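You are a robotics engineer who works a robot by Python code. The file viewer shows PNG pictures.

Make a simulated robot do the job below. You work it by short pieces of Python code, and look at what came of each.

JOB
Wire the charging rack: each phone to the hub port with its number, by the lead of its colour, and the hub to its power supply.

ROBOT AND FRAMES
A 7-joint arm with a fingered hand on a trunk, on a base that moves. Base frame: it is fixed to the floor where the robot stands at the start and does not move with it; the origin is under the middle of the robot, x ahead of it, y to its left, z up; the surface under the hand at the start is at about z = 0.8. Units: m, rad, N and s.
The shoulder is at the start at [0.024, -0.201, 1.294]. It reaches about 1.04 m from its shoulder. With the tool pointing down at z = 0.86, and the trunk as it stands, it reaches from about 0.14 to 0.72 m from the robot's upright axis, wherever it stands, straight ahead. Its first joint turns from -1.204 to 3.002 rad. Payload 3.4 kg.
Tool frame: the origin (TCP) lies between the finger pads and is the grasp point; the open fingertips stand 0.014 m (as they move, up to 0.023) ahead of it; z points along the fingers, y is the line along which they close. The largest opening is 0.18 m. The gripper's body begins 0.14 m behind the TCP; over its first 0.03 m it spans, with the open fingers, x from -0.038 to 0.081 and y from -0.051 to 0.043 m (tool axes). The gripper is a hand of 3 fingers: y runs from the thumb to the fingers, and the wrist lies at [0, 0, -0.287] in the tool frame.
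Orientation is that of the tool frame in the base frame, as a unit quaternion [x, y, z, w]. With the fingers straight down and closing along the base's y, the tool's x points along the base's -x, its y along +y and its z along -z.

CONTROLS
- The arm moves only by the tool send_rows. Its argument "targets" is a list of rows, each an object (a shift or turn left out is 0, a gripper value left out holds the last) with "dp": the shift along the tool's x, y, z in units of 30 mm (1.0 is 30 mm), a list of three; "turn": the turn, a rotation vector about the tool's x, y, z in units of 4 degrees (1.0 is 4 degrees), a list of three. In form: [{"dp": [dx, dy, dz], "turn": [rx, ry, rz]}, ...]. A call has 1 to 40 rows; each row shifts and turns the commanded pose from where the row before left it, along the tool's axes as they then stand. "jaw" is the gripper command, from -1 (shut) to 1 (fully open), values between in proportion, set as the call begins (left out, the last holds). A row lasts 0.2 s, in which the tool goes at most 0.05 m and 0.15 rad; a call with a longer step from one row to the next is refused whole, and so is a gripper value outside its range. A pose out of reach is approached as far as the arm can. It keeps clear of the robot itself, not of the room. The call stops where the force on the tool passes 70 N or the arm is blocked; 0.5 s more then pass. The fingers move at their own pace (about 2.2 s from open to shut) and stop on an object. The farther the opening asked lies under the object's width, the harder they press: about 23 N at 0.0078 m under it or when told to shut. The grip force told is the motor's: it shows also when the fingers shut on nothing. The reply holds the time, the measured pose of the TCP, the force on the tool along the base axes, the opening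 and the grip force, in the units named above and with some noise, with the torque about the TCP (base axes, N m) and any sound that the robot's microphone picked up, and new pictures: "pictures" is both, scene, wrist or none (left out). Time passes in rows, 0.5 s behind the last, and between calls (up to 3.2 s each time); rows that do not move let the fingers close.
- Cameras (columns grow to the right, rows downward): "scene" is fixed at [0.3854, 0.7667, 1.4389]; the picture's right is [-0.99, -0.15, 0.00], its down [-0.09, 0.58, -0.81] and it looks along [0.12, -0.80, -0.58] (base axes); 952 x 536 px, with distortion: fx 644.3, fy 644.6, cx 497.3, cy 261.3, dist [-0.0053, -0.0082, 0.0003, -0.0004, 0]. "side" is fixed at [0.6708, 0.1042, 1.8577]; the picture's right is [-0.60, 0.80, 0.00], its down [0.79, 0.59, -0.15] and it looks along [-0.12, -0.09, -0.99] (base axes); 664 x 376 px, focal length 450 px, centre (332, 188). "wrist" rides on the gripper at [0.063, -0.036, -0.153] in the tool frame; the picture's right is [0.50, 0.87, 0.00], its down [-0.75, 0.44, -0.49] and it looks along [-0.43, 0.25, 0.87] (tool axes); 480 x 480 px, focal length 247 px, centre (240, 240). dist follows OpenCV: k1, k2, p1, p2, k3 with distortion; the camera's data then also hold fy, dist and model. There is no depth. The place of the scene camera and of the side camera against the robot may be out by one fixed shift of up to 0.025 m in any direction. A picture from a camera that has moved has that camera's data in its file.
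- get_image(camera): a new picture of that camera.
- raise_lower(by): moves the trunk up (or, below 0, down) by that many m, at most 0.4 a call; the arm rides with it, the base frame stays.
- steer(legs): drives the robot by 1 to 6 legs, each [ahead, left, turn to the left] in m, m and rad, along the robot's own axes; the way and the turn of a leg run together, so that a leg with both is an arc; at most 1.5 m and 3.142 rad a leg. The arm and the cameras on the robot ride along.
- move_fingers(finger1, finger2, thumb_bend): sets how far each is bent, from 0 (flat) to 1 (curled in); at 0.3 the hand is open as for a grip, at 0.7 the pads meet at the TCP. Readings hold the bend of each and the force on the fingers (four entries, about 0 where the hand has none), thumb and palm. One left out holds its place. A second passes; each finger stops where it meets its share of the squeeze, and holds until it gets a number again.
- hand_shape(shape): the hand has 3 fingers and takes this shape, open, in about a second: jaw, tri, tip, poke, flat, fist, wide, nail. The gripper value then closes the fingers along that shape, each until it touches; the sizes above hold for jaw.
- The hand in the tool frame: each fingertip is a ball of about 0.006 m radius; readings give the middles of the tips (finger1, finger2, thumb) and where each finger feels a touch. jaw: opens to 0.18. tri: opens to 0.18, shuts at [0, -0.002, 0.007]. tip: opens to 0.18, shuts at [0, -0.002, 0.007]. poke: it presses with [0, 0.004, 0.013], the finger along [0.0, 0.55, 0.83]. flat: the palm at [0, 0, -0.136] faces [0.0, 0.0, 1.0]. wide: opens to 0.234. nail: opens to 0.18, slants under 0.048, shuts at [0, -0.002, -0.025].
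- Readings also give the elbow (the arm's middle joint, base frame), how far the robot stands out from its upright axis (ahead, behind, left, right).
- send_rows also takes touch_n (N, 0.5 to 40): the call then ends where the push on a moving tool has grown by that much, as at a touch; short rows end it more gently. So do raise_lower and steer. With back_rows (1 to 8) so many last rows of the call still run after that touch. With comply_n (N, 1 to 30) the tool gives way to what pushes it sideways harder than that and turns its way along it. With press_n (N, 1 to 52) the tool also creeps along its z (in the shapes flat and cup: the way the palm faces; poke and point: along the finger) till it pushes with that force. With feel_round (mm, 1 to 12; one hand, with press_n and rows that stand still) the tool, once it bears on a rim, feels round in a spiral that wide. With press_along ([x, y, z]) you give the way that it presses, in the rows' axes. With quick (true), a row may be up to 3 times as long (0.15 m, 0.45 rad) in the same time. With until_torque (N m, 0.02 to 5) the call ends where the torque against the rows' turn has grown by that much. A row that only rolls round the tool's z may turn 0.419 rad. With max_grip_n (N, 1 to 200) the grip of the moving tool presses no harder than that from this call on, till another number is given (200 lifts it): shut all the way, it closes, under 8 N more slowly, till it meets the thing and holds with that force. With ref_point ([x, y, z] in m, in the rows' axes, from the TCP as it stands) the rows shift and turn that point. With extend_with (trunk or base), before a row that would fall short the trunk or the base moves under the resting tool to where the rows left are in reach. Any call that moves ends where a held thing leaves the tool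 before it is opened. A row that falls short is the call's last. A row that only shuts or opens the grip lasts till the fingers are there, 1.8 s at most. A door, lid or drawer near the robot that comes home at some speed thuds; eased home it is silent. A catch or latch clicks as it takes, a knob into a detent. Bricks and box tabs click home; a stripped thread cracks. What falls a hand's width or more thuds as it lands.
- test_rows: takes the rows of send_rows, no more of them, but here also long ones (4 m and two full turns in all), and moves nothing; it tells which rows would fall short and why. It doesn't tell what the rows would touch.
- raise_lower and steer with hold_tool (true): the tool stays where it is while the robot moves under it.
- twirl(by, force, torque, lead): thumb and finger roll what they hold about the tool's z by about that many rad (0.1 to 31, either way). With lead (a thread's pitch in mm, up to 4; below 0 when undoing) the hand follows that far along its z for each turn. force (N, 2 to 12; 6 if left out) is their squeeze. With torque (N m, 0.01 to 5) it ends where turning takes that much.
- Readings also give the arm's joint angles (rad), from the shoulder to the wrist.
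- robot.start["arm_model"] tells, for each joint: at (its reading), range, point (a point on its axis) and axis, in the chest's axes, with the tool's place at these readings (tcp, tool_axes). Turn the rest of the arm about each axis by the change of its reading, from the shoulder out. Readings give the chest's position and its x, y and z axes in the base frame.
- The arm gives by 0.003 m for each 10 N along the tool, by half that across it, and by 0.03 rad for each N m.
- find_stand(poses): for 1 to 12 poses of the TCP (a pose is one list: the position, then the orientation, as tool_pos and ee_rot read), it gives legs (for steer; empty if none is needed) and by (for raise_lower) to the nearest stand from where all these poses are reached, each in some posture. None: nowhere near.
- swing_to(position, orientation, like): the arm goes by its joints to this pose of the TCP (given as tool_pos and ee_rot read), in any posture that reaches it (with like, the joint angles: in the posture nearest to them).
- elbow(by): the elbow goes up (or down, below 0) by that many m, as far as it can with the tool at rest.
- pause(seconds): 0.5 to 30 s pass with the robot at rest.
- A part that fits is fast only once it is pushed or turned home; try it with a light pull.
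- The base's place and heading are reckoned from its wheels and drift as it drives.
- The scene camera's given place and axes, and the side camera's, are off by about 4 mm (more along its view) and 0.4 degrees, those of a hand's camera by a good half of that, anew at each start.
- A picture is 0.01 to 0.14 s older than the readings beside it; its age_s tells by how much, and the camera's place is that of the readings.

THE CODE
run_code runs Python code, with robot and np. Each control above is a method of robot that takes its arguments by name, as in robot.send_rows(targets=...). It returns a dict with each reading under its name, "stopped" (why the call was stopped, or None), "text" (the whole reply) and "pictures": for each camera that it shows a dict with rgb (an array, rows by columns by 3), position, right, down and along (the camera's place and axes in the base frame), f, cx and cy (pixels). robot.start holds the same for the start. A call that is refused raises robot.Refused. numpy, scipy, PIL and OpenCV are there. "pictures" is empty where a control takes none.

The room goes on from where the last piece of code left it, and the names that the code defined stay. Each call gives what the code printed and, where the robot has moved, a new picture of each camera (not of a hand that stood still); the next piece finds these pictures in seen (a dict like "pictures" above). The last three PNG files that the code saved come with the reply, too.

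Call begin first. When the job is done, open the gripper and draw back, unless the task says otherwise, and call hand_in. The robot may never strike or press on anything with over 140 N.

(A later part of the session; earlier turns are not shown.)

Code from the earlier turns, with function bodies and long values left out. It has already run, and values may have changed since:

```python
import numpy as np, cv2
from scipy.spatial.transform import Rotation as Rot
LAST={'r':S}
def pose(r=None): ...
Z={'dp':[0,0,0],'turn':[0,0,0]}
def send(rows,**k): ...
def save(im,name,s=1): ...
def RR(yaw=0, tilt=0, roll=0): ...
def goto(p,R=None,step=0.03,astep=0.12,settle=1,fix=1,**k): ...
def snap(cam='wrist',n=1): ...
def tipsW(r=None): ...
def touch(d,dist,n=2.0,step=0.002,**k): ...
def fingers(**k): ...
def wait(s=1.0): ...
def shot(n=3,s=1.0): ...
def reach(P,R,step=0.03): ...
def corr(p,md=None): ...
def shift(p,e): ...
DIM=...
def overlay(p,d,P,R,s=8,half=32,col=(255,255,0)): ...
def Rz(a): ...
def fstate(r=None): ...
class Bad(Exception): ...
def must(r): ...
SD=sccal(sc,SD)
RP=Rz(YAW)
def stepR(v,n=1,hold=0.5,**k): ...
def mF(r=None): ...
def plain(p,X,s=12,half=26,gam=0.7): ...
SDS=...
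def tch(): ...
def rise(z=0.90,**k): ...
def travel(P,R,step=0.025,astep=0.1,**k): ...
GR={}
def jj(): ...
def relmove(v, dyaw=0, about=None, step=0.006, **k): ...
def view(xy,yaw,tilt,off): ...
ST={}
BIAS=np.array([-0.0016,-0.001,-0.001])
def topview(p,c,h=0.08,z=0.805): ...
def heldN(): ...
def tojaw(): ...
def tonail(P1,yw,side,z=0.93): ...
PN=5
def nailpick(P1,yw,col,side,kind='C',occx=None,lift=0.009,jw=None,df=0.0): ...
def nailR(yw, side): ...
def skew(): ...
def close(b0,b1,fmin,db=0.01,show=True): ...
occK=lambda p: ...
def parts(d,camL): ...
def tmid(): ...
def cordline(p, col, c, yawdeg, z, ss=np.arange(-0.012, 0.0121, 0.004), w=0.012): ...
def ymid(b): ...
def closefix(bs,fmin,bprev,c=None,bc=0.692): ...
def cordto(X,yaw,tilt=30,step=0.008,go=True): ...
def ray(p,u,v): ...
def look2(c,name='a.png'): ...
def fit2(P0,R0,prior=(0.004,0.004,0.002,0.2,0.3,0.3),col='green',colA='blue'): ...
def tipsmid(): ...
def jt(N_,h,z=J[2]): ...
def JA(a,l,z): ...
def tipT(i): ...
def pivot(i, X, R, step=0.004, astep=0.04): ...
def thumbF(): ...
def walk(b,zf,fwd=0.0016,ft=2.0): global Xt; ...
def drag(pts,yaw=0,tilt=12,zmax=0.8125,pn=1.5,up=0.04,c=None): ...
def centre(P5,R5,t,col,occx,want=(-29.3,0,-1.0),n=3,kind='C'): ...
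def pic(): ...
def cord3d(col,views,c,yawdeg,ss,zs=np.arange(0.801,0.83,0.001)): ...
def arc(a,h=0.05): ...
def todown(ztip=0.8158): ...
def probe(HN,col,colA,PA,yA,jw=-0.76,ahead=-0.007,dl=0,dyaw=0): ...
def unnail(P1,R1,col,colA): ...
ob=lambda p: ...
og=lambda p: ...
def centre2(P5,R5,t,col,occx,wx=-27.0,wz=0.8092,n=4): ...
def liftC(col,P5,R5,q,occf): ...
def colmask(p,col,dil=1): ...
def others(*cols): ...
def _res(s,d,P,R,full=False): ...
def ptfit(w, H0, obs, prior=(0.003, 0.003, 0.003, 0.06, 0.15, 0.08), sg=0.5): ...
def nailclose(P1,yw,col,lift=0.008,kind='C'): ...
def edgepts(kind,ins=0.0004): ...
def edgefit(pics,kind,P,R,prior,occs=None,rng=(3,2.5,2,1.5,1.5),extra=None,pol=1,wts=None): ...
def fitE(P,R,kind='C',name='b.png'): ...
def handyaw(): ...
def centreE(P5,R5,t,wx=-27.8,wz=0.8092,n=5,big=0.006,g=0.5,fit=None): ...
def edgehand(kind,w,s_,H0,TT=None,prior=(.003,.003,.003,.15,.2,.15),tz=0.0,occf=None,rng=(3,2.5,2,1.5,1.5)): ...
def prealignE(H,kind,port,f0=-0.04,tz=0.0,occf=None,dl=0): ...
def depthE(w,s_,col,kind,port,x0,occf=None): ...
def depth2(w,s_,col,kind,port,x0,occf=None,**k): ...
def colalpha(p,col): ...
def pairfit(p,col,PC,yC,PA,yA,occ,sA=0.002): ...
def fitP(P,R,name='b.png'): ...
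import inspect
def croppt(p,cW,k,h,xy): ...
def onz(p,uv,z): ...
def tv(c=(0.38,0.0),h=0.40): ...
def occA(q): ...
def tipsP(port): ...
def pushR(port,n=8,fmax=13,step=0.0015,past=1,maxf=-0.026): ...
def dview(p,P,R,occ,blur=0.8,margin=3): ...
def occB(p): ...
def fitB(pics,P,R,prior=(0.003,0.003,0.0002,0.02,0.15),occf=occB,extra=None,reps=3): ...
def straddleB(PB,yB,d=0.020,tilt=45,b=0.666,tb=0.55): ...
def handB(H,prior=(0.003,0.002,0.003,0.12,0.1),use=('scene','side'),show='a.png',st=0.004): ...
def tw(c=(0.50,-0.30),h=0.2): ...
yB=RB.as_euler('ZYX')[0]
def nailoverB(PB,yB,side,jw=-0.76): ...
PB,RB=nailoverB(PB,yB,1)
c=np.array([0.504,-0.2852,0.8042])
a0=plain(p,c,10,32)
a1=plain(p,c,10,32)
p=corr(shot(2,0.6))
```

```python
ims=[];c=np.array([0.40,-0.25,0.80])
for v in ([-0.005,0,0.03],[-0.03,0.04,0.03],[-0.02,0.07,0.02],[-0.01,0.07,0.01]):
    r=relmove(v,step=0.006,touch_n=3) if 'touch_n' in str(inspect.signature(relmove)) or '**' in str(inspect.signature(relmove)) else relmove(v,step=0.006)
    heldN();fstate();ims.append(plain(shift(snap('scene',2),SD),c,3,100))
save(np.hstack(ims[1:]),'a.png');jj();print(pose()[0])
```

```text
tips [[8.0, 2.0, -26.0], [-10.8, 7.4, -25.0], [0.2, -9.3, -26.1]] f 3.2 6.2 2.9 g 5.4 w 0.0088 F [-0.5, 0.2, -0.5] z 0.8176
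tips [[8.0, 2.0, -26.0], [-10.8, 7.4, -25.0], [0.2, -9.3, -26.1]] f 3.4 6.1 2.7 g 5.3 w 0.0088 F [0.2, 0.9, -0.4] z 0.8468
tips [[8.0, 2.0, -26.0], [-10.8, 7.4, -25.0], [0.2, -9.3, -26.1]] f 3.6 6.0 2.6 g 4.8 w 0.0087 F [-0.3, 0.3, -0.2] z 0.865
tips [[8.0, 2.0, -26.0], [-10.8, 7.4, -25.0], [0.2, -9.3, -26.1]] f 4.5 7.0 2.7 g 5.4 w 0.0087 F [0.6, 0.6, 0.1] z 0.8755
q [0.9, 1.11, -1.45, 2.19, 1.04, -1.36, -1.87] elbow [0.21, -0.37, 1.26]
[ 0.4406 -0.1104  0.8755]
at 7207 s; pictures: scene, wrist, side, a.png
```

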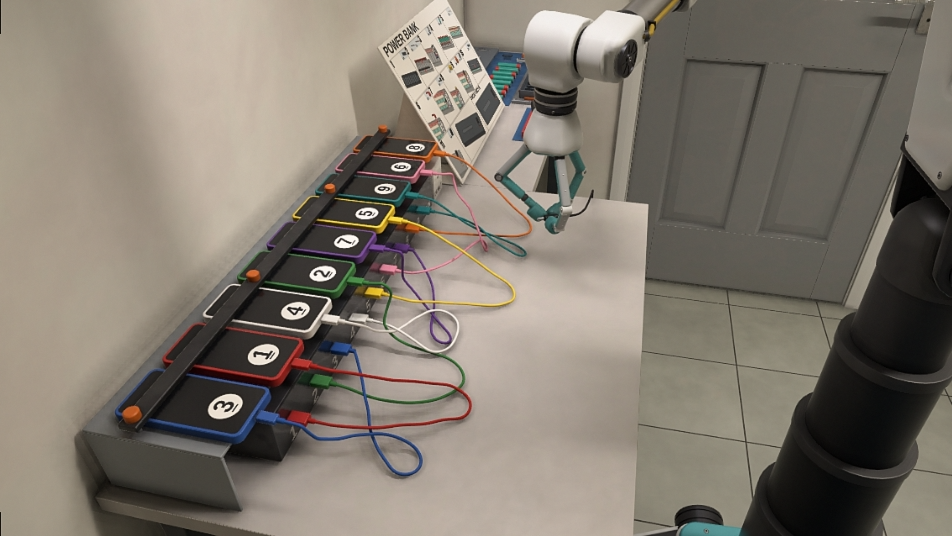

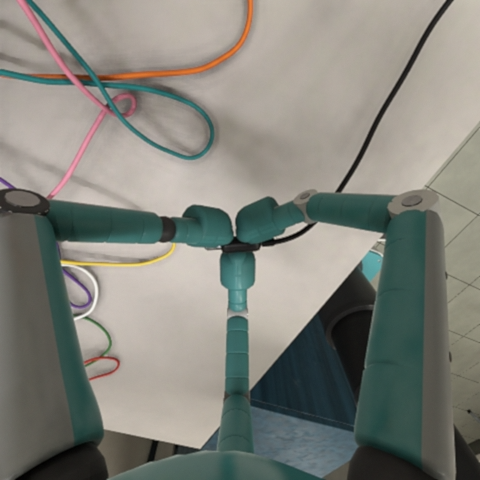

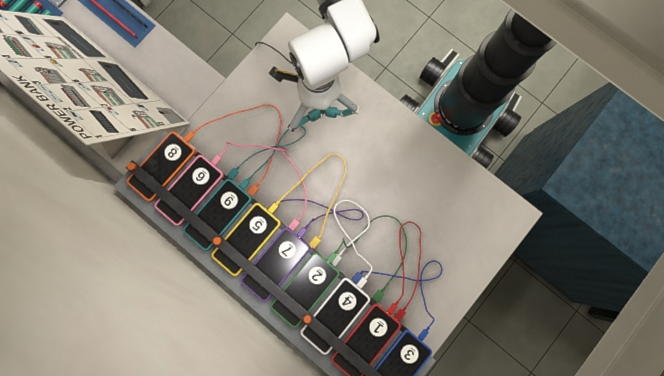

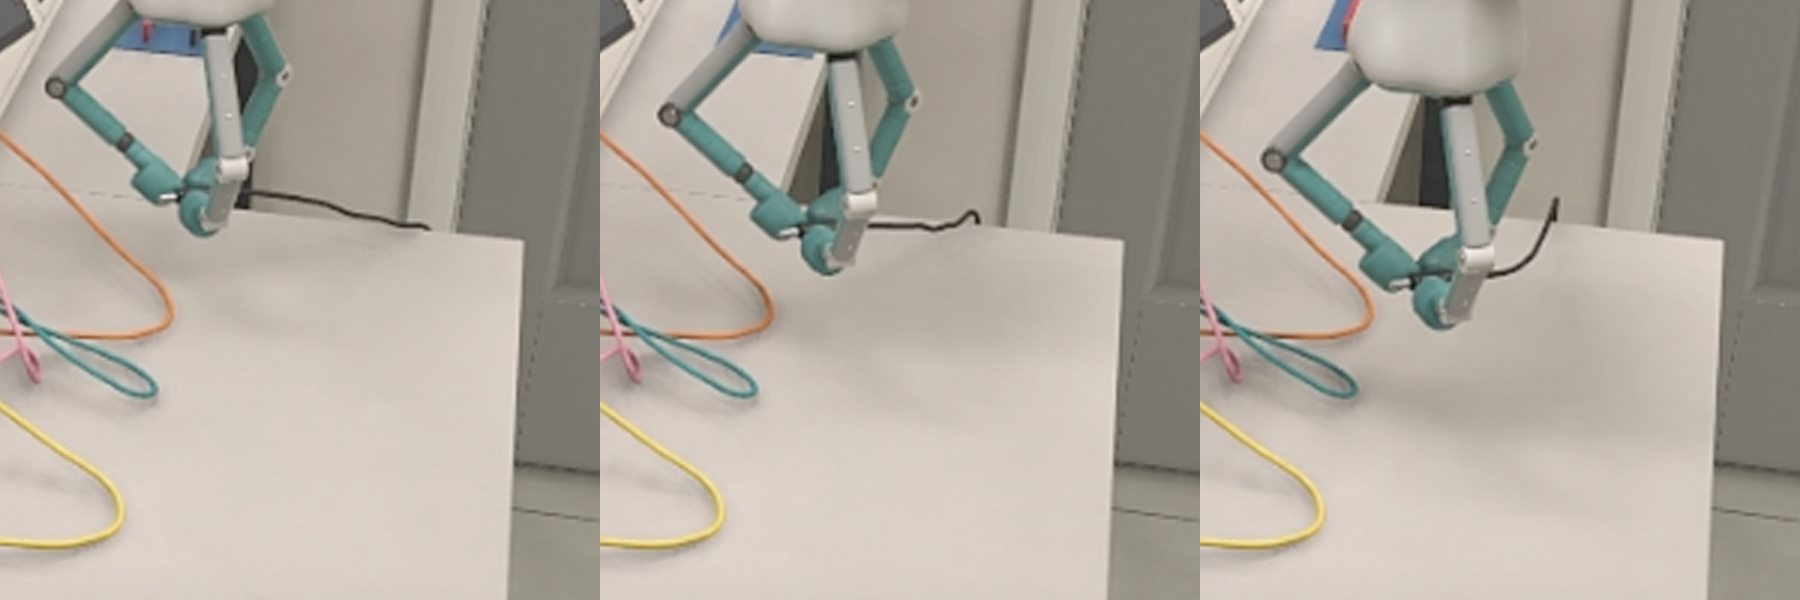

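```python
ims=[];c=np.array([0.40,-0.22,0.82])
for v,dy in (([-0.005,0.05,0.04],15),([-0.005,0.05,0.03],15),([0,0.05,0.02],0),([0,0.05,0.0],0)):
    r=relmove(v,np.radians(dy),tipsW().mean(0),step=0.006,touch_n=3)
    heldN();fstate();ims.append(plain(shift(snap('scene',2),SD),c,2,120))
save(np.hstack(ims),'a.png');jj();print(pose()[0])
```

```text
tips [[8.0, 2.0, -26.0], [-10.8, 7.4, -25.0], [0.2, -9.3, -26.1]] f 4.2 7.0 2.8 g 4.4 w 0.0087 F [-0.2, -0.3, -0.1] z 0.9158
tips [[8.0, 2.0, -26.0], [-11.0, 6.2, -23.9], [0.2, -9.3, -26.1]] f 4.3 6.7 2.4 g 4.9 w 0.0086 F [-0.1, 0.3, 0.4] z 0.9434
tips [[8.0, 2.0, -26.0], [-11.3, 7.2, -24.8], [0.2, -9.3, -26.1]] f 4.0 7.1 3.3 g 5.5 w 0.0082 F [0.0, -0.7, -0.3] z 0.9642
tips [[8.0, 2.0, -26.0], [-11.3, 7.2, -24.8], [0.2, -9.3, -26.1]] f 3.8 7.3 3.5 g 4.8 w 0.0081 F [0.1, 0.1, -0.4] z 0.9656
q [1.09, 0.67, -1.46, 2.28, 1.16, -1.68, -1.96] elbow [0.33, -0.26, 1.23]
[0.4334 0.0911 0.9656]
at 7219 s; pictures: scene, wrist, side, a.png
```

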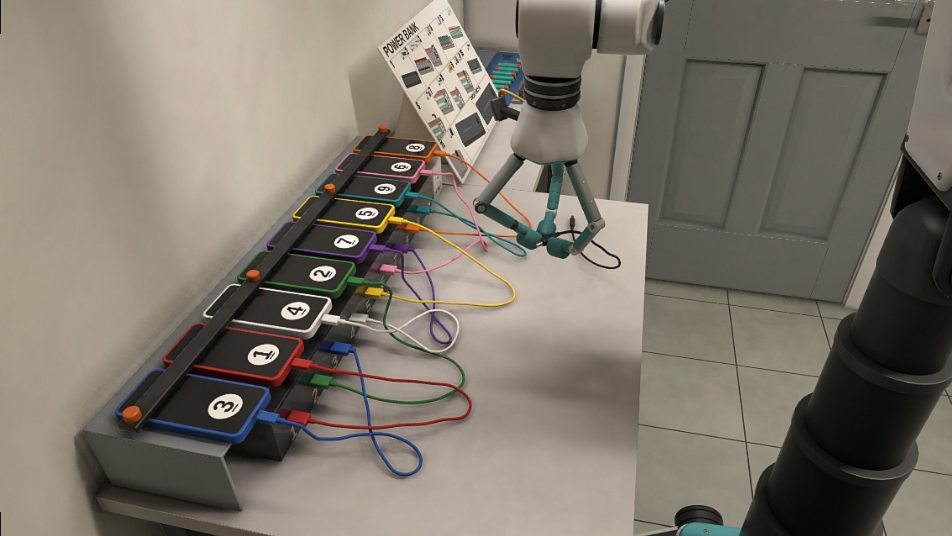

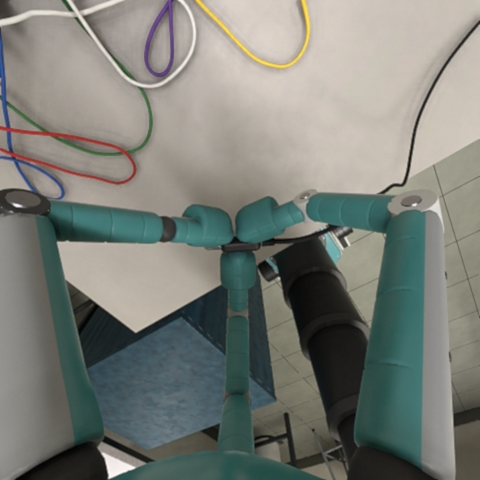

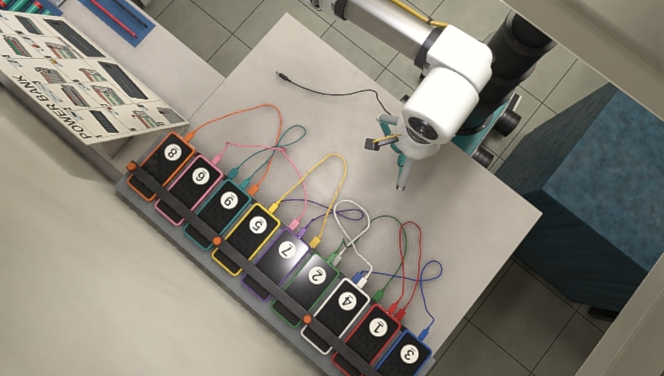

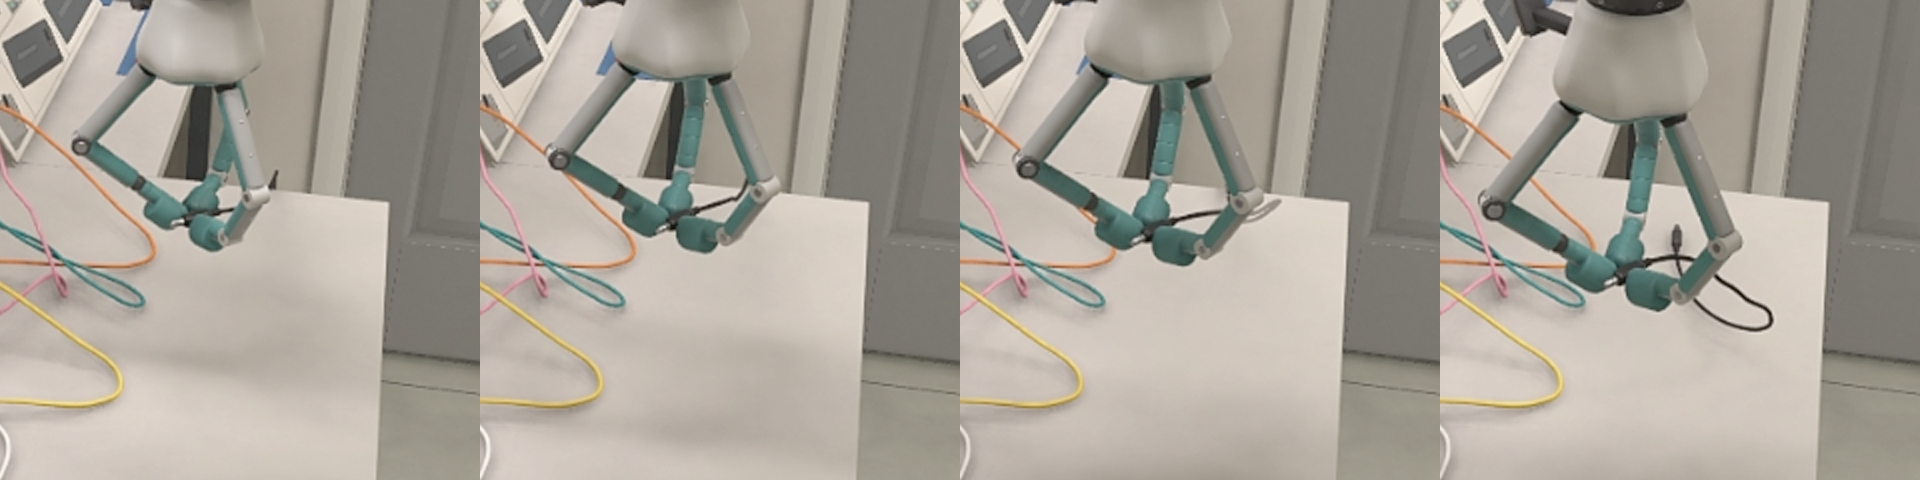

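```python
ims=[]
for v,dy in (([0.0,0.035,-0.05],0),([0.005,0.03,-0.06],0),([0.005,0.01,-0.055],0)):
    r=relmove(v,step=0.008,touch_n=3);heldN()
ims.append(tv((0.40,-0.05),0.6));print(tipsW()[:,2].round(4))
r=touch([0,0,-1],0.03,n=1.2,step=0.0015);print(r['stopped'] is not None,tipsW()[:,2].round(4))
send([Z]*5,jaw=-0.78);send([Z]*4,jaw=-0.72);fstate()
relmove([0,0,0.008],step=0.002);P,R=pose();goto(P+[0,0,0.05],R,fix=0,step=0.008)
sd=shift(snap('side',4),SDS);save(np.hstack([ims[0],tv((0.40,-0.05),0.6),cv2.resize(topview(sd,(0.40,-0.22),0.2,0.804),(480,480))]),'a.png');jj()
```

```text
[0.8276 0.826  0.8276]
True [0.8077 0.8065 0.8079]
tips [[15.7, 9.1, -25.3], [-16.0, 10.3, -25.2], [0.2, -18.7, -25.1]] f 0.1 0.1 3.7 g 0.0 w 0.0249 F [-0.21, -0.03, 1.0] z 0.7822
q [0.96, 0.44, -1.61, 1.96, 0.93, -1.52, -1.98] elbow [0.34, -0.18, 1.17]
at 7239 s; pictures: scene, wrist, side, a.png
```

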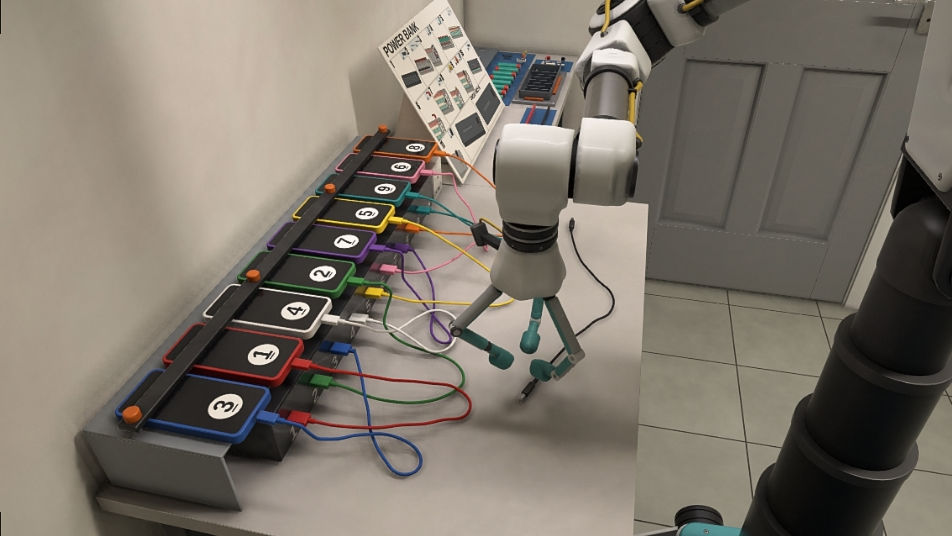

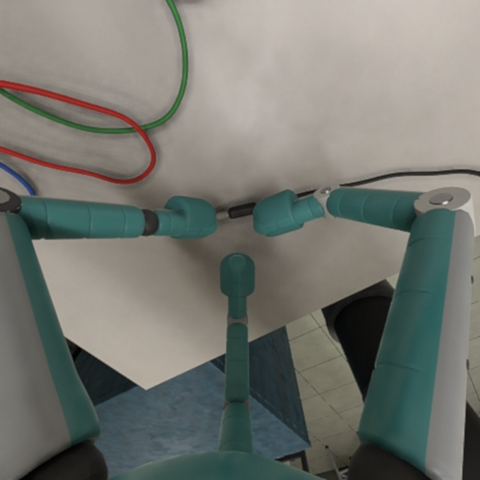

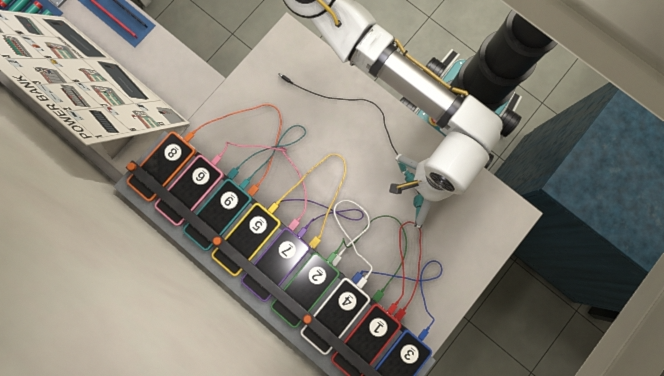

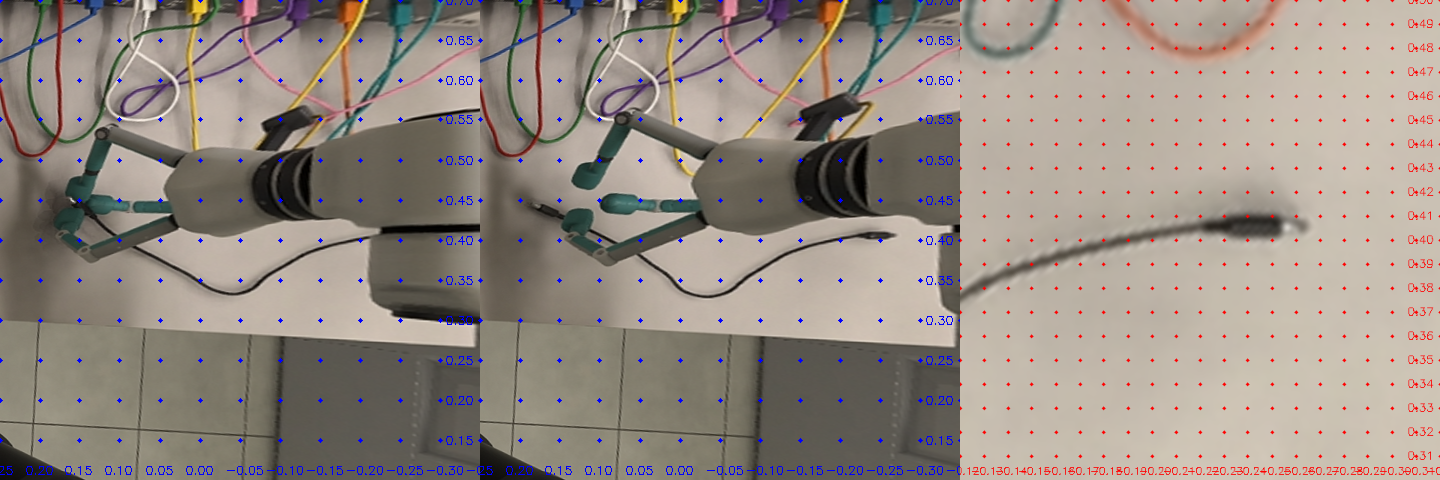

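```python
rise(0.93);tojaw()
travel([0.50,0.0,0.95],RR(-10,25,-90),step=0.02,astep=0.1);jj()
travel([0.48,-0.15,0.93],RR(-50,38,-90),step=0.02,astep=0.1);jj()
p=view((0.406,-0.253),-88,38,(-0.045,0.05,0.06));jj()
PB,RB=fitB([p],np.array([0.406,-0.253,0.8042]),Rz(np.radians(-90)));yB=RB.as_euler('ZYX')[0]
s_=shift(snap('scene',5),SD);sd=shift(snap('side',5),SDS)
save(np.hstack([overlay(p,DIM['B'],PB,RB,10,32),overlay(s_,DIM['B'],PB,RB,20,16),overlay(sd,DIM['B'],PB,RB,20,16)]),'a.png')
```

```text
q [0.91, 0.88, -1.52, 2.35, 0.52, -1.57, -1.49] elbow [0.26, -0.32, 1.21]
q [0.74, 0.96, -1.5, 2.3, 0.28, -1.85, -0.94] elbow [0.21, -0.34, 1.2]
q [0.64, 0.83, -1.32, 1.99, 0.52, -1.99, -0.5] elbow [0.22, -0.31, 1.15]
B [ 0.4066 -0.2539  0.8043] yaw,pitch [-89.4  -0.5] +- [0.14 0.08 0.15] [0.8 0.3] rms 2.9
at 7254 s; pictures: scene, wrist, side, a.png
```

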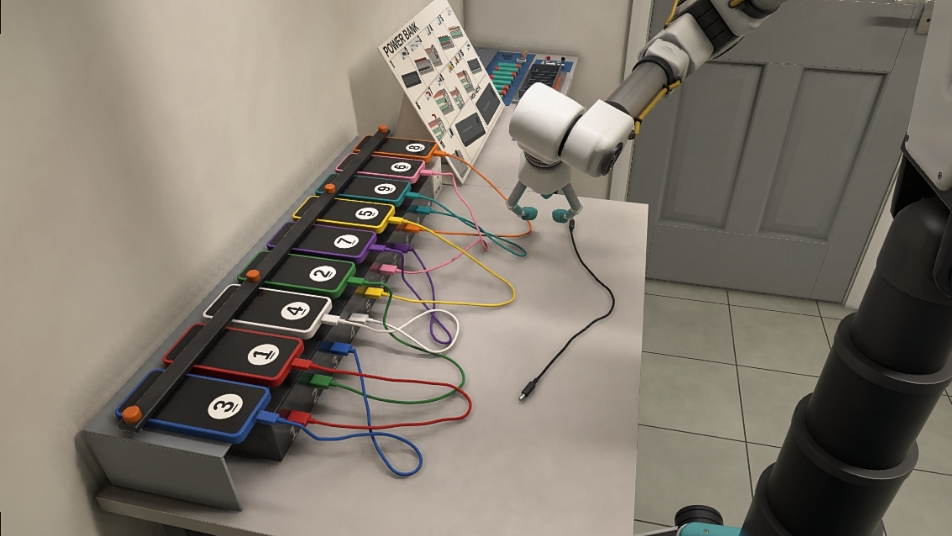

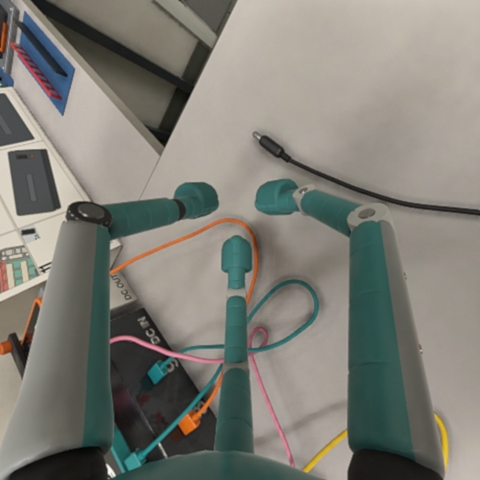

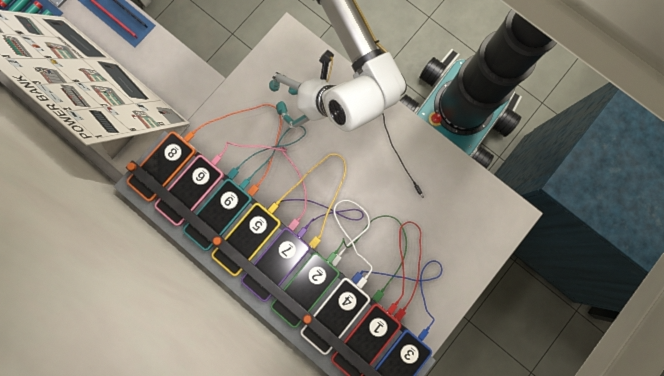

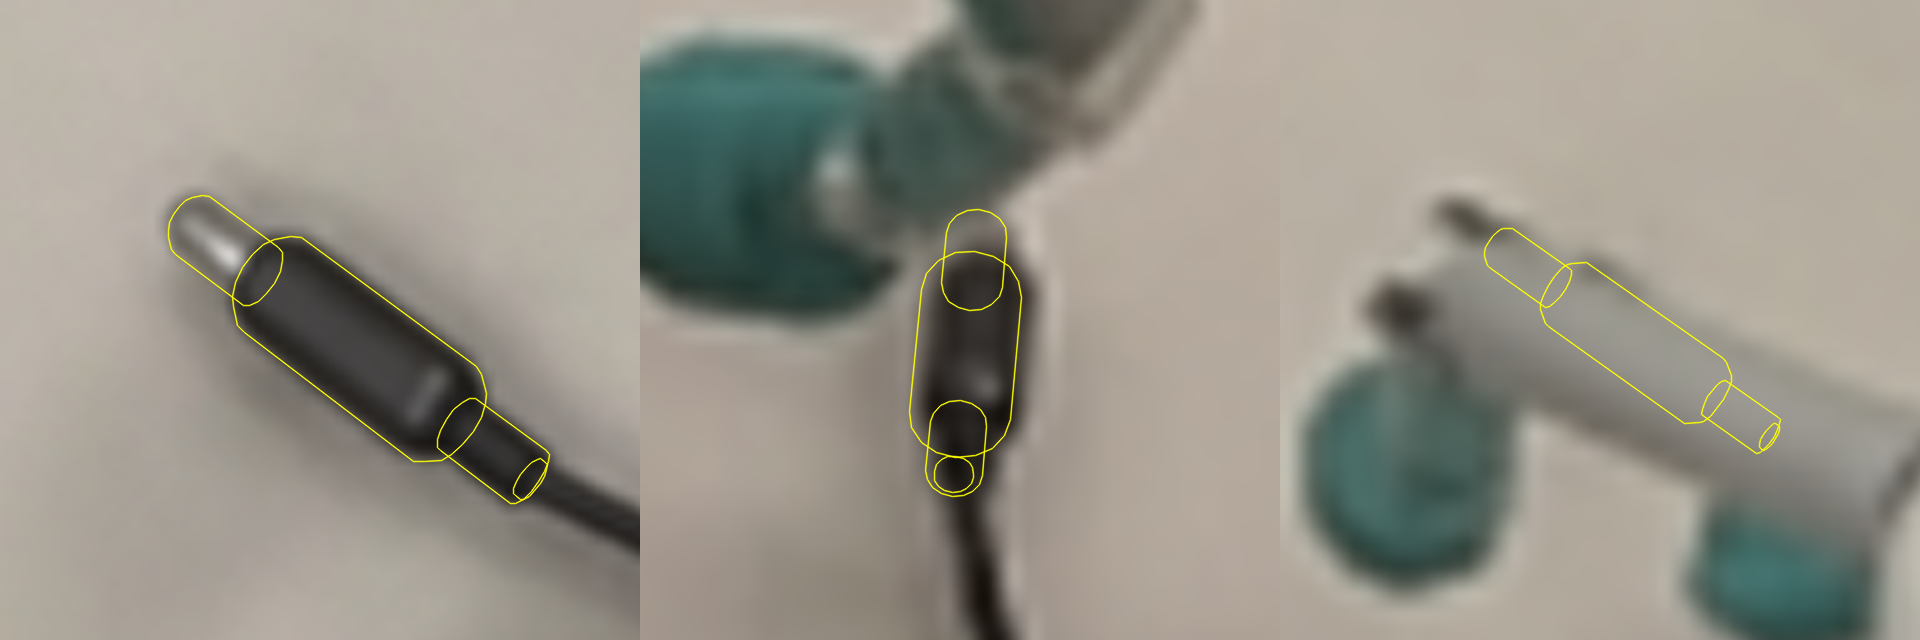

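```python
def straddleR(PB,yB,d=0.0305,tilt=36,b=0.673,roll=0):
    R=Rz(yB)*Rot.from_rotvec([np.radians(roll),0,0])*RR(0,tilt,-90);G=PB+Rz(yB).apply([-d,0,0]);G[2]=0.807
    send([Z],max_grip_n=24)
    for i in range(3):
        fingers(finger1=b,finger2=b,thumb_bend=0.0)
        if LAST['r']['bend'][2]<0.02: break
    bt=np.array([0,0.0068,0.007])+BIAS*0.6
    travel(G+Rz(yB).apply([-0.015,0,0.035])-R.apply(bt),R,step=0.012)
    must(goto(G+[0,0,0.010]-R.apply(bt),R,fix=1,step=0.006,touch_n=3))
    for i in range(3):
        wait(0.5);P,Rm=pose();e=Rz(-yB).apply(G-(P+Rm.apply(bt)));e[2]=0;print('off',(e*1e3).round(1))
        if np.abs(e).max()<0.001 or i==2: break
        stepR(RP.inv().apply(Rz(yB).apply(e))*0.5,hold=0)
    ST['F0']=mF(wait(0.6))
    r=touch([0,0,-1],0.018,n=1.5,step=0.0012);T=tipsW();print('down',r['stopped'] is not None,T[:,2].round(4),r['finger forces'][:2])
    GR.update(col='black',kind='B',tilt=tilt,d=d-0.002);return lookR(PB,yB,bt)
def lookR(PB,yB,bt=np.array([0,0.0068,0.007])+BIAS*0.6):
    p=corr(shot(3,0.6));P,Rm=p['tool'];print('mid in plug frame',(Rz(-yB).apply(P+Rm.apply(bt)-PB)*1e3).round(1),'F',(mF()-ST['F0']).round(1),LAST['r']['finger forces'][:2],'roll %.1f'%np.degrees(np.arcsin(Rm.apply([1,0,0])[2])))
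    s_=shift(snap('scene',4),SD);save(np.hstack([overlay(p,DIM['B'],PB,Rz(yB),10,32),plain(p,PB+Rz(yB).apply([-0.02,0,0]),10,32),overlay(s_,DIM['B'],PB,Rz(yB),20,16)]),'a.png')
straddleR(PB,yB);jj()
```

```text
off [-0.3  0.7  0. ]
down True [0.8069 0.807  0.9098] [1.4, 1.0]
mid in plug frame [-30.   -1.1   3.7] F [-0.2 -0.4  2.3] [1.5, 0.7] roll -0.2
q [0.52, 0.91, -1.34, 2.01, 0.46, -1.87, -0.44] elbow [0.18, -0.33, 1.15]
at 7265 s; pictures: scene, wrist, side, a.png
```

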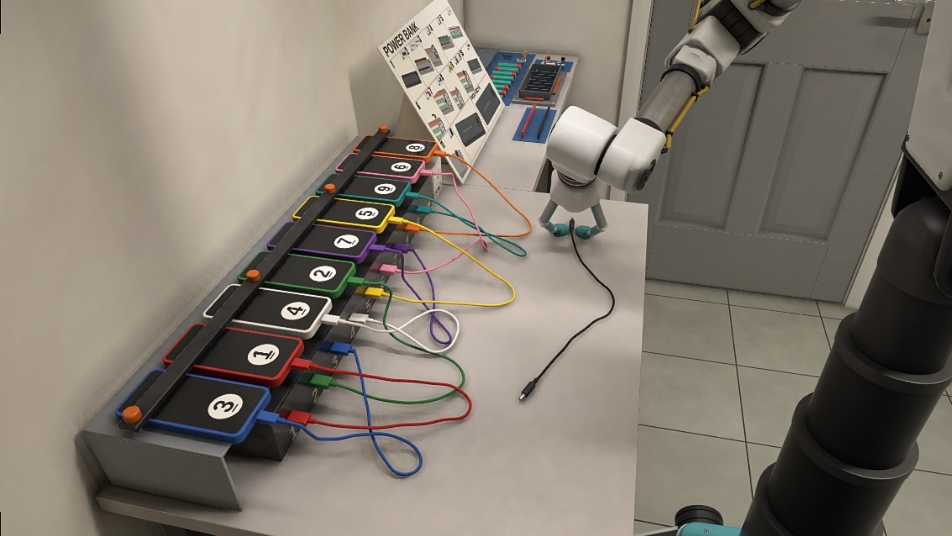

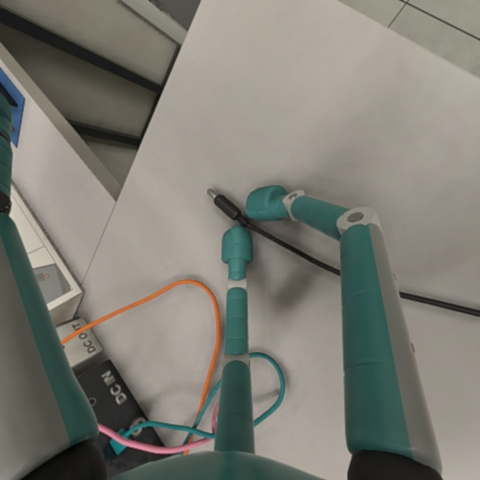

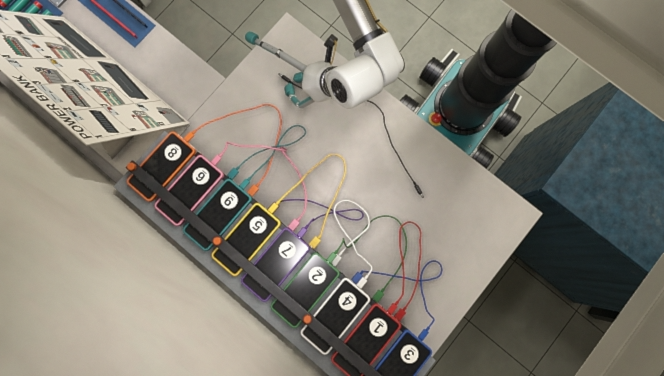

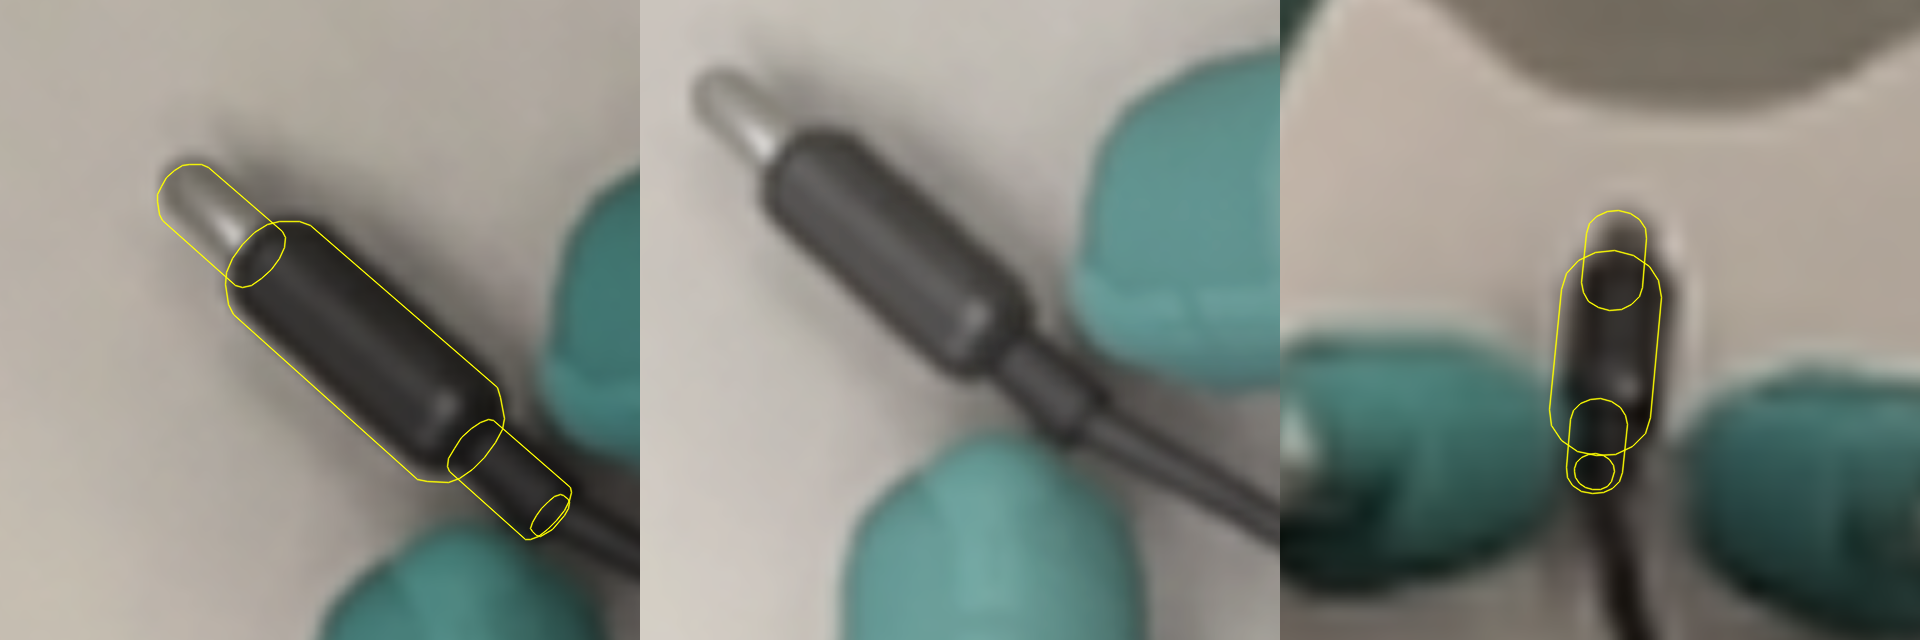

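```python
okc=close(0.682,0.705,3.4,db=0.007);tch();print(LAST['r']['bend'],(mF()-ST['F0']).round(1))
q=corr(shot(2,0.5));c=PB+Rz(yB).apply([-0.02,0,0]);a0=np.hstack([plain(q,c,10,32),plain(shift(snap('scene',3),SD),c,20,16)]);save(a0,'b.png')
if okc:
    try: relmove([0,0,0.004],step=0.001)
    except Bad as e: print(e)
    fstate();tch();q=corr(shot(2,0.5));save(np.hstack([plain(q,c+[0,0,0.004],10,32),plain(shift(snap('scene',3),SD),c,20,16)]),'a.png')
```

```text
0.682 [[9.4, 4.2, 7.7], [-10.2, 5.4, 6.6]] [0.0, 0.1] [0.69, 0.68] [0.8077 0.8079]
0.689 [[10.1, 5.3, 7.2], [-9.8, 6.5, 6.9]] [0.0, 0.2] [0.68, 0.68] [0.808  0.8076]
0.696 [[6.4, 5.4, 7.9], [-8.2, 3.6, 7.5]] [1.3, 1.0] [0.69, 0.69] [0.8076 0.809 ]
0.703 [[5.5, 1.6, 8.1], [-5.2, 3.9, 7.1]] [5.0, 3.5] [0.7, 0.7] [0.8099 0.8094]
   touch [[1.8, 3.0, 10.7], [-1.9, 4.0, 12.2]] below centre [2.9 4.2] tip z [0.8097 0.8096]
[0.7, 0.7, 0.0] [-1.  -0.1  1.8]
tips [[3.3, 2.7, 8.3], [-6.4, 3.7, 8.3], [0.0, -138.2, -15.0]] f 4.2 4.4 0.0 g 3.8 w 0.1284 F [-0.4, -0.6, -0.8] z 0.8201
   touch [[0.9, 5.4, 11.8], [-3.2, 6.0, 12.5]] below centre [4.4 4.8] tip z [0.8118 0.8112]
at 7276 s; pictures: scene, wrist, side, b.png, a.png
```

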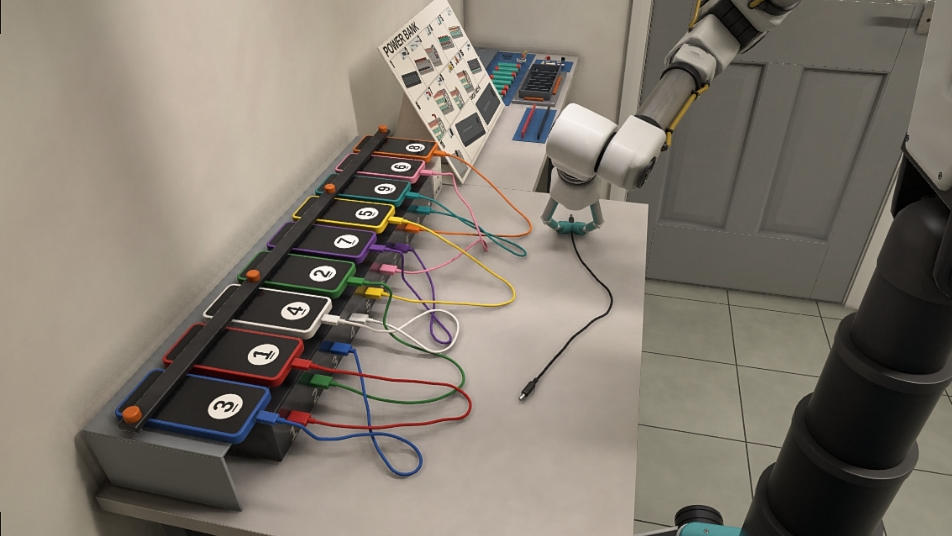

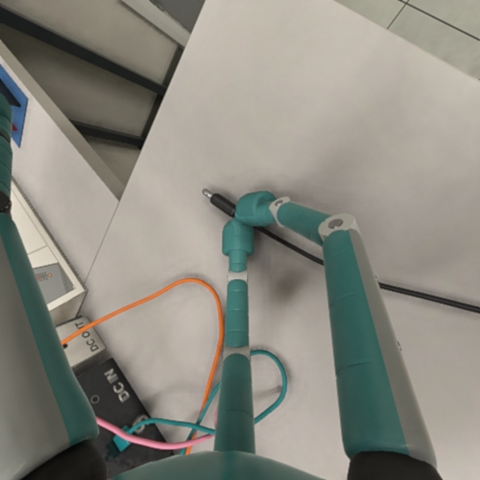

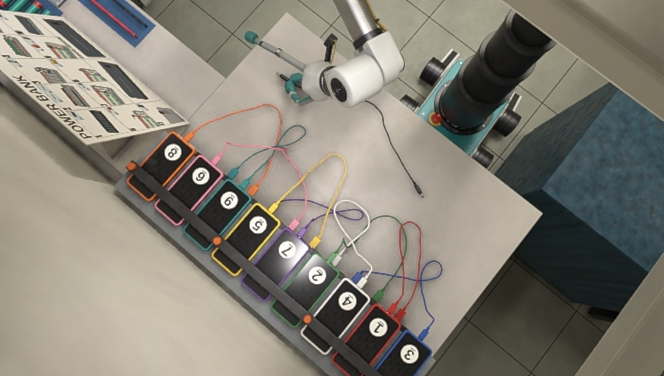

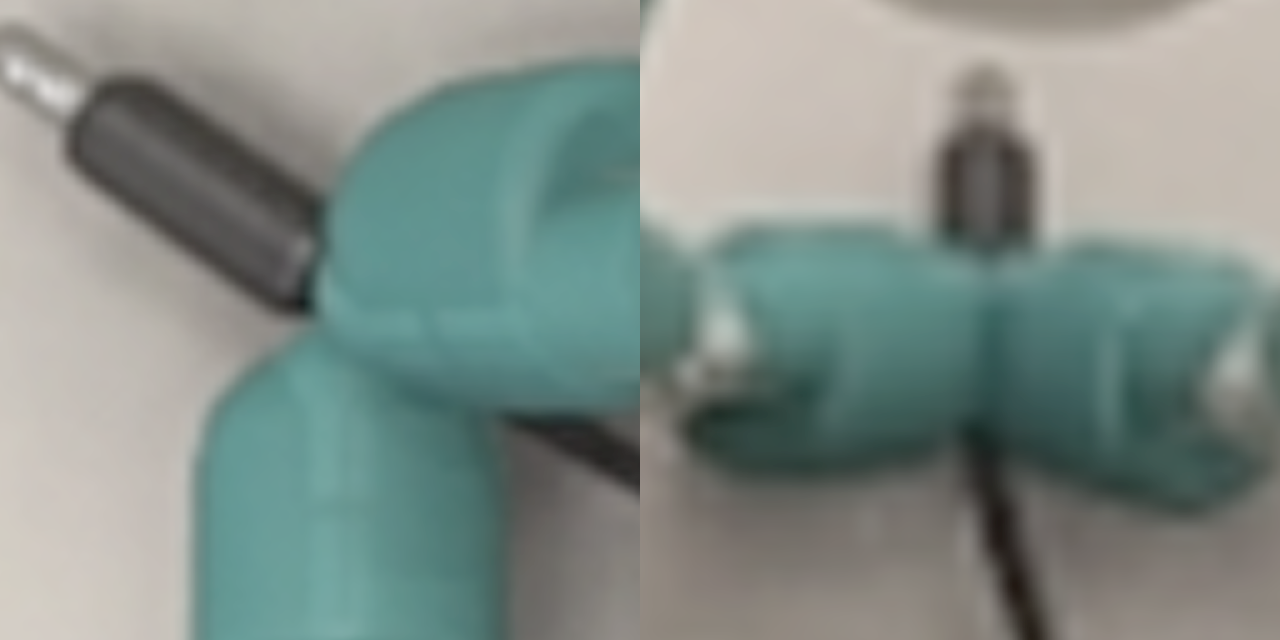

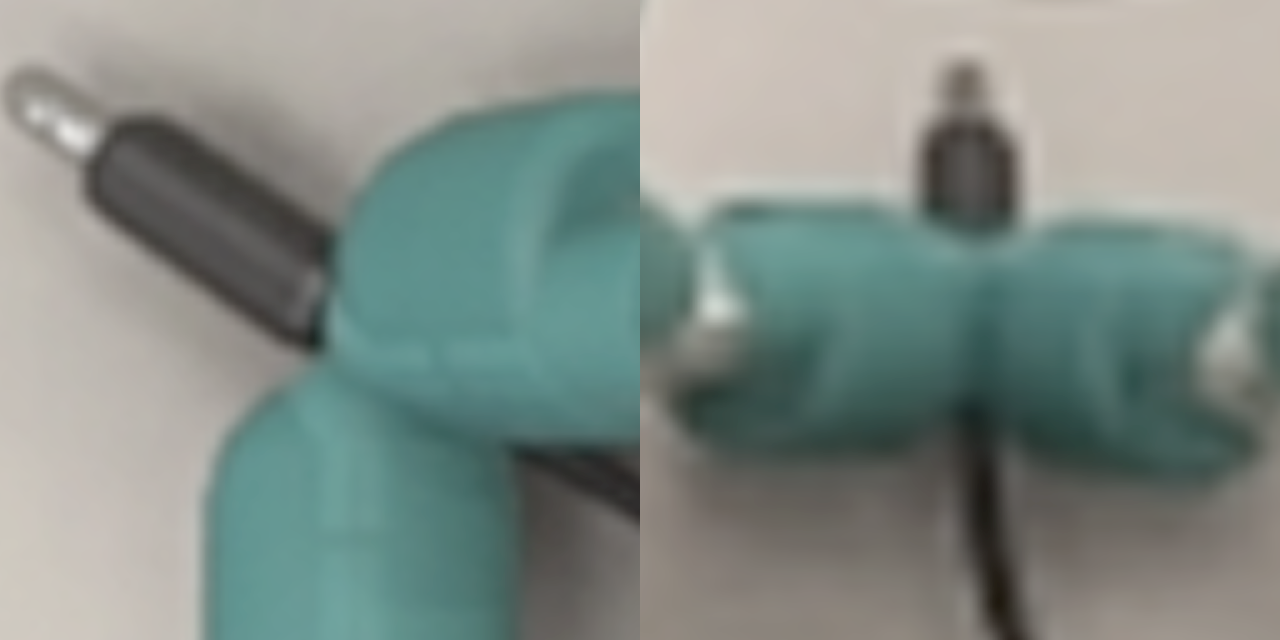

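```python
try: relmove([0,0,-0.002],step=0.001)
except Bad as e: print(e)
fingers(finger1=0.664,finger2=0.664);fingers(finger1=0.664,finger2=0.664)
P,R=pose();goto(P+[0,0,0.008],R,fix=0,step=0.003);P,R=pose();goto(P+Rz(yB).apply([-0.02,0.03,0.04]),R,fix=0,step=0.01)
p=corr(shot(3,0.7));PB,RB=fitB([p],PB+Rz(yB).apply([0.002,0,0]),Rz(yB));yB=RB.as_euler('ZYX')[0];save(overlay(p,DIM['B'],PB,RB,10,32),'c.png')
straddleR(PB,yB,d=0.0205,tilt=38,b=0.666)
```

```text
B [ 0.4123 -0.2538  0.8043] yaw,pitch [-80.   -0.6] +- [0.18 0.12 0.17] [0.9 0.4] rms 3.3
off [ 0.2 -1.1  0. ]
off [ 1.  -0.5  0. ]
off [0.7 0.3 0. ]
down True [0.8067 0.8075 0.9146] [1.0, 2.1]
mid in plug frame [-20.3   2.    5.1] F [0.2 0.  3.5] [1.3, 1.7] roll -0.0
at 7293 s; pictures: scene, wrist, side, c.png, a.png
```

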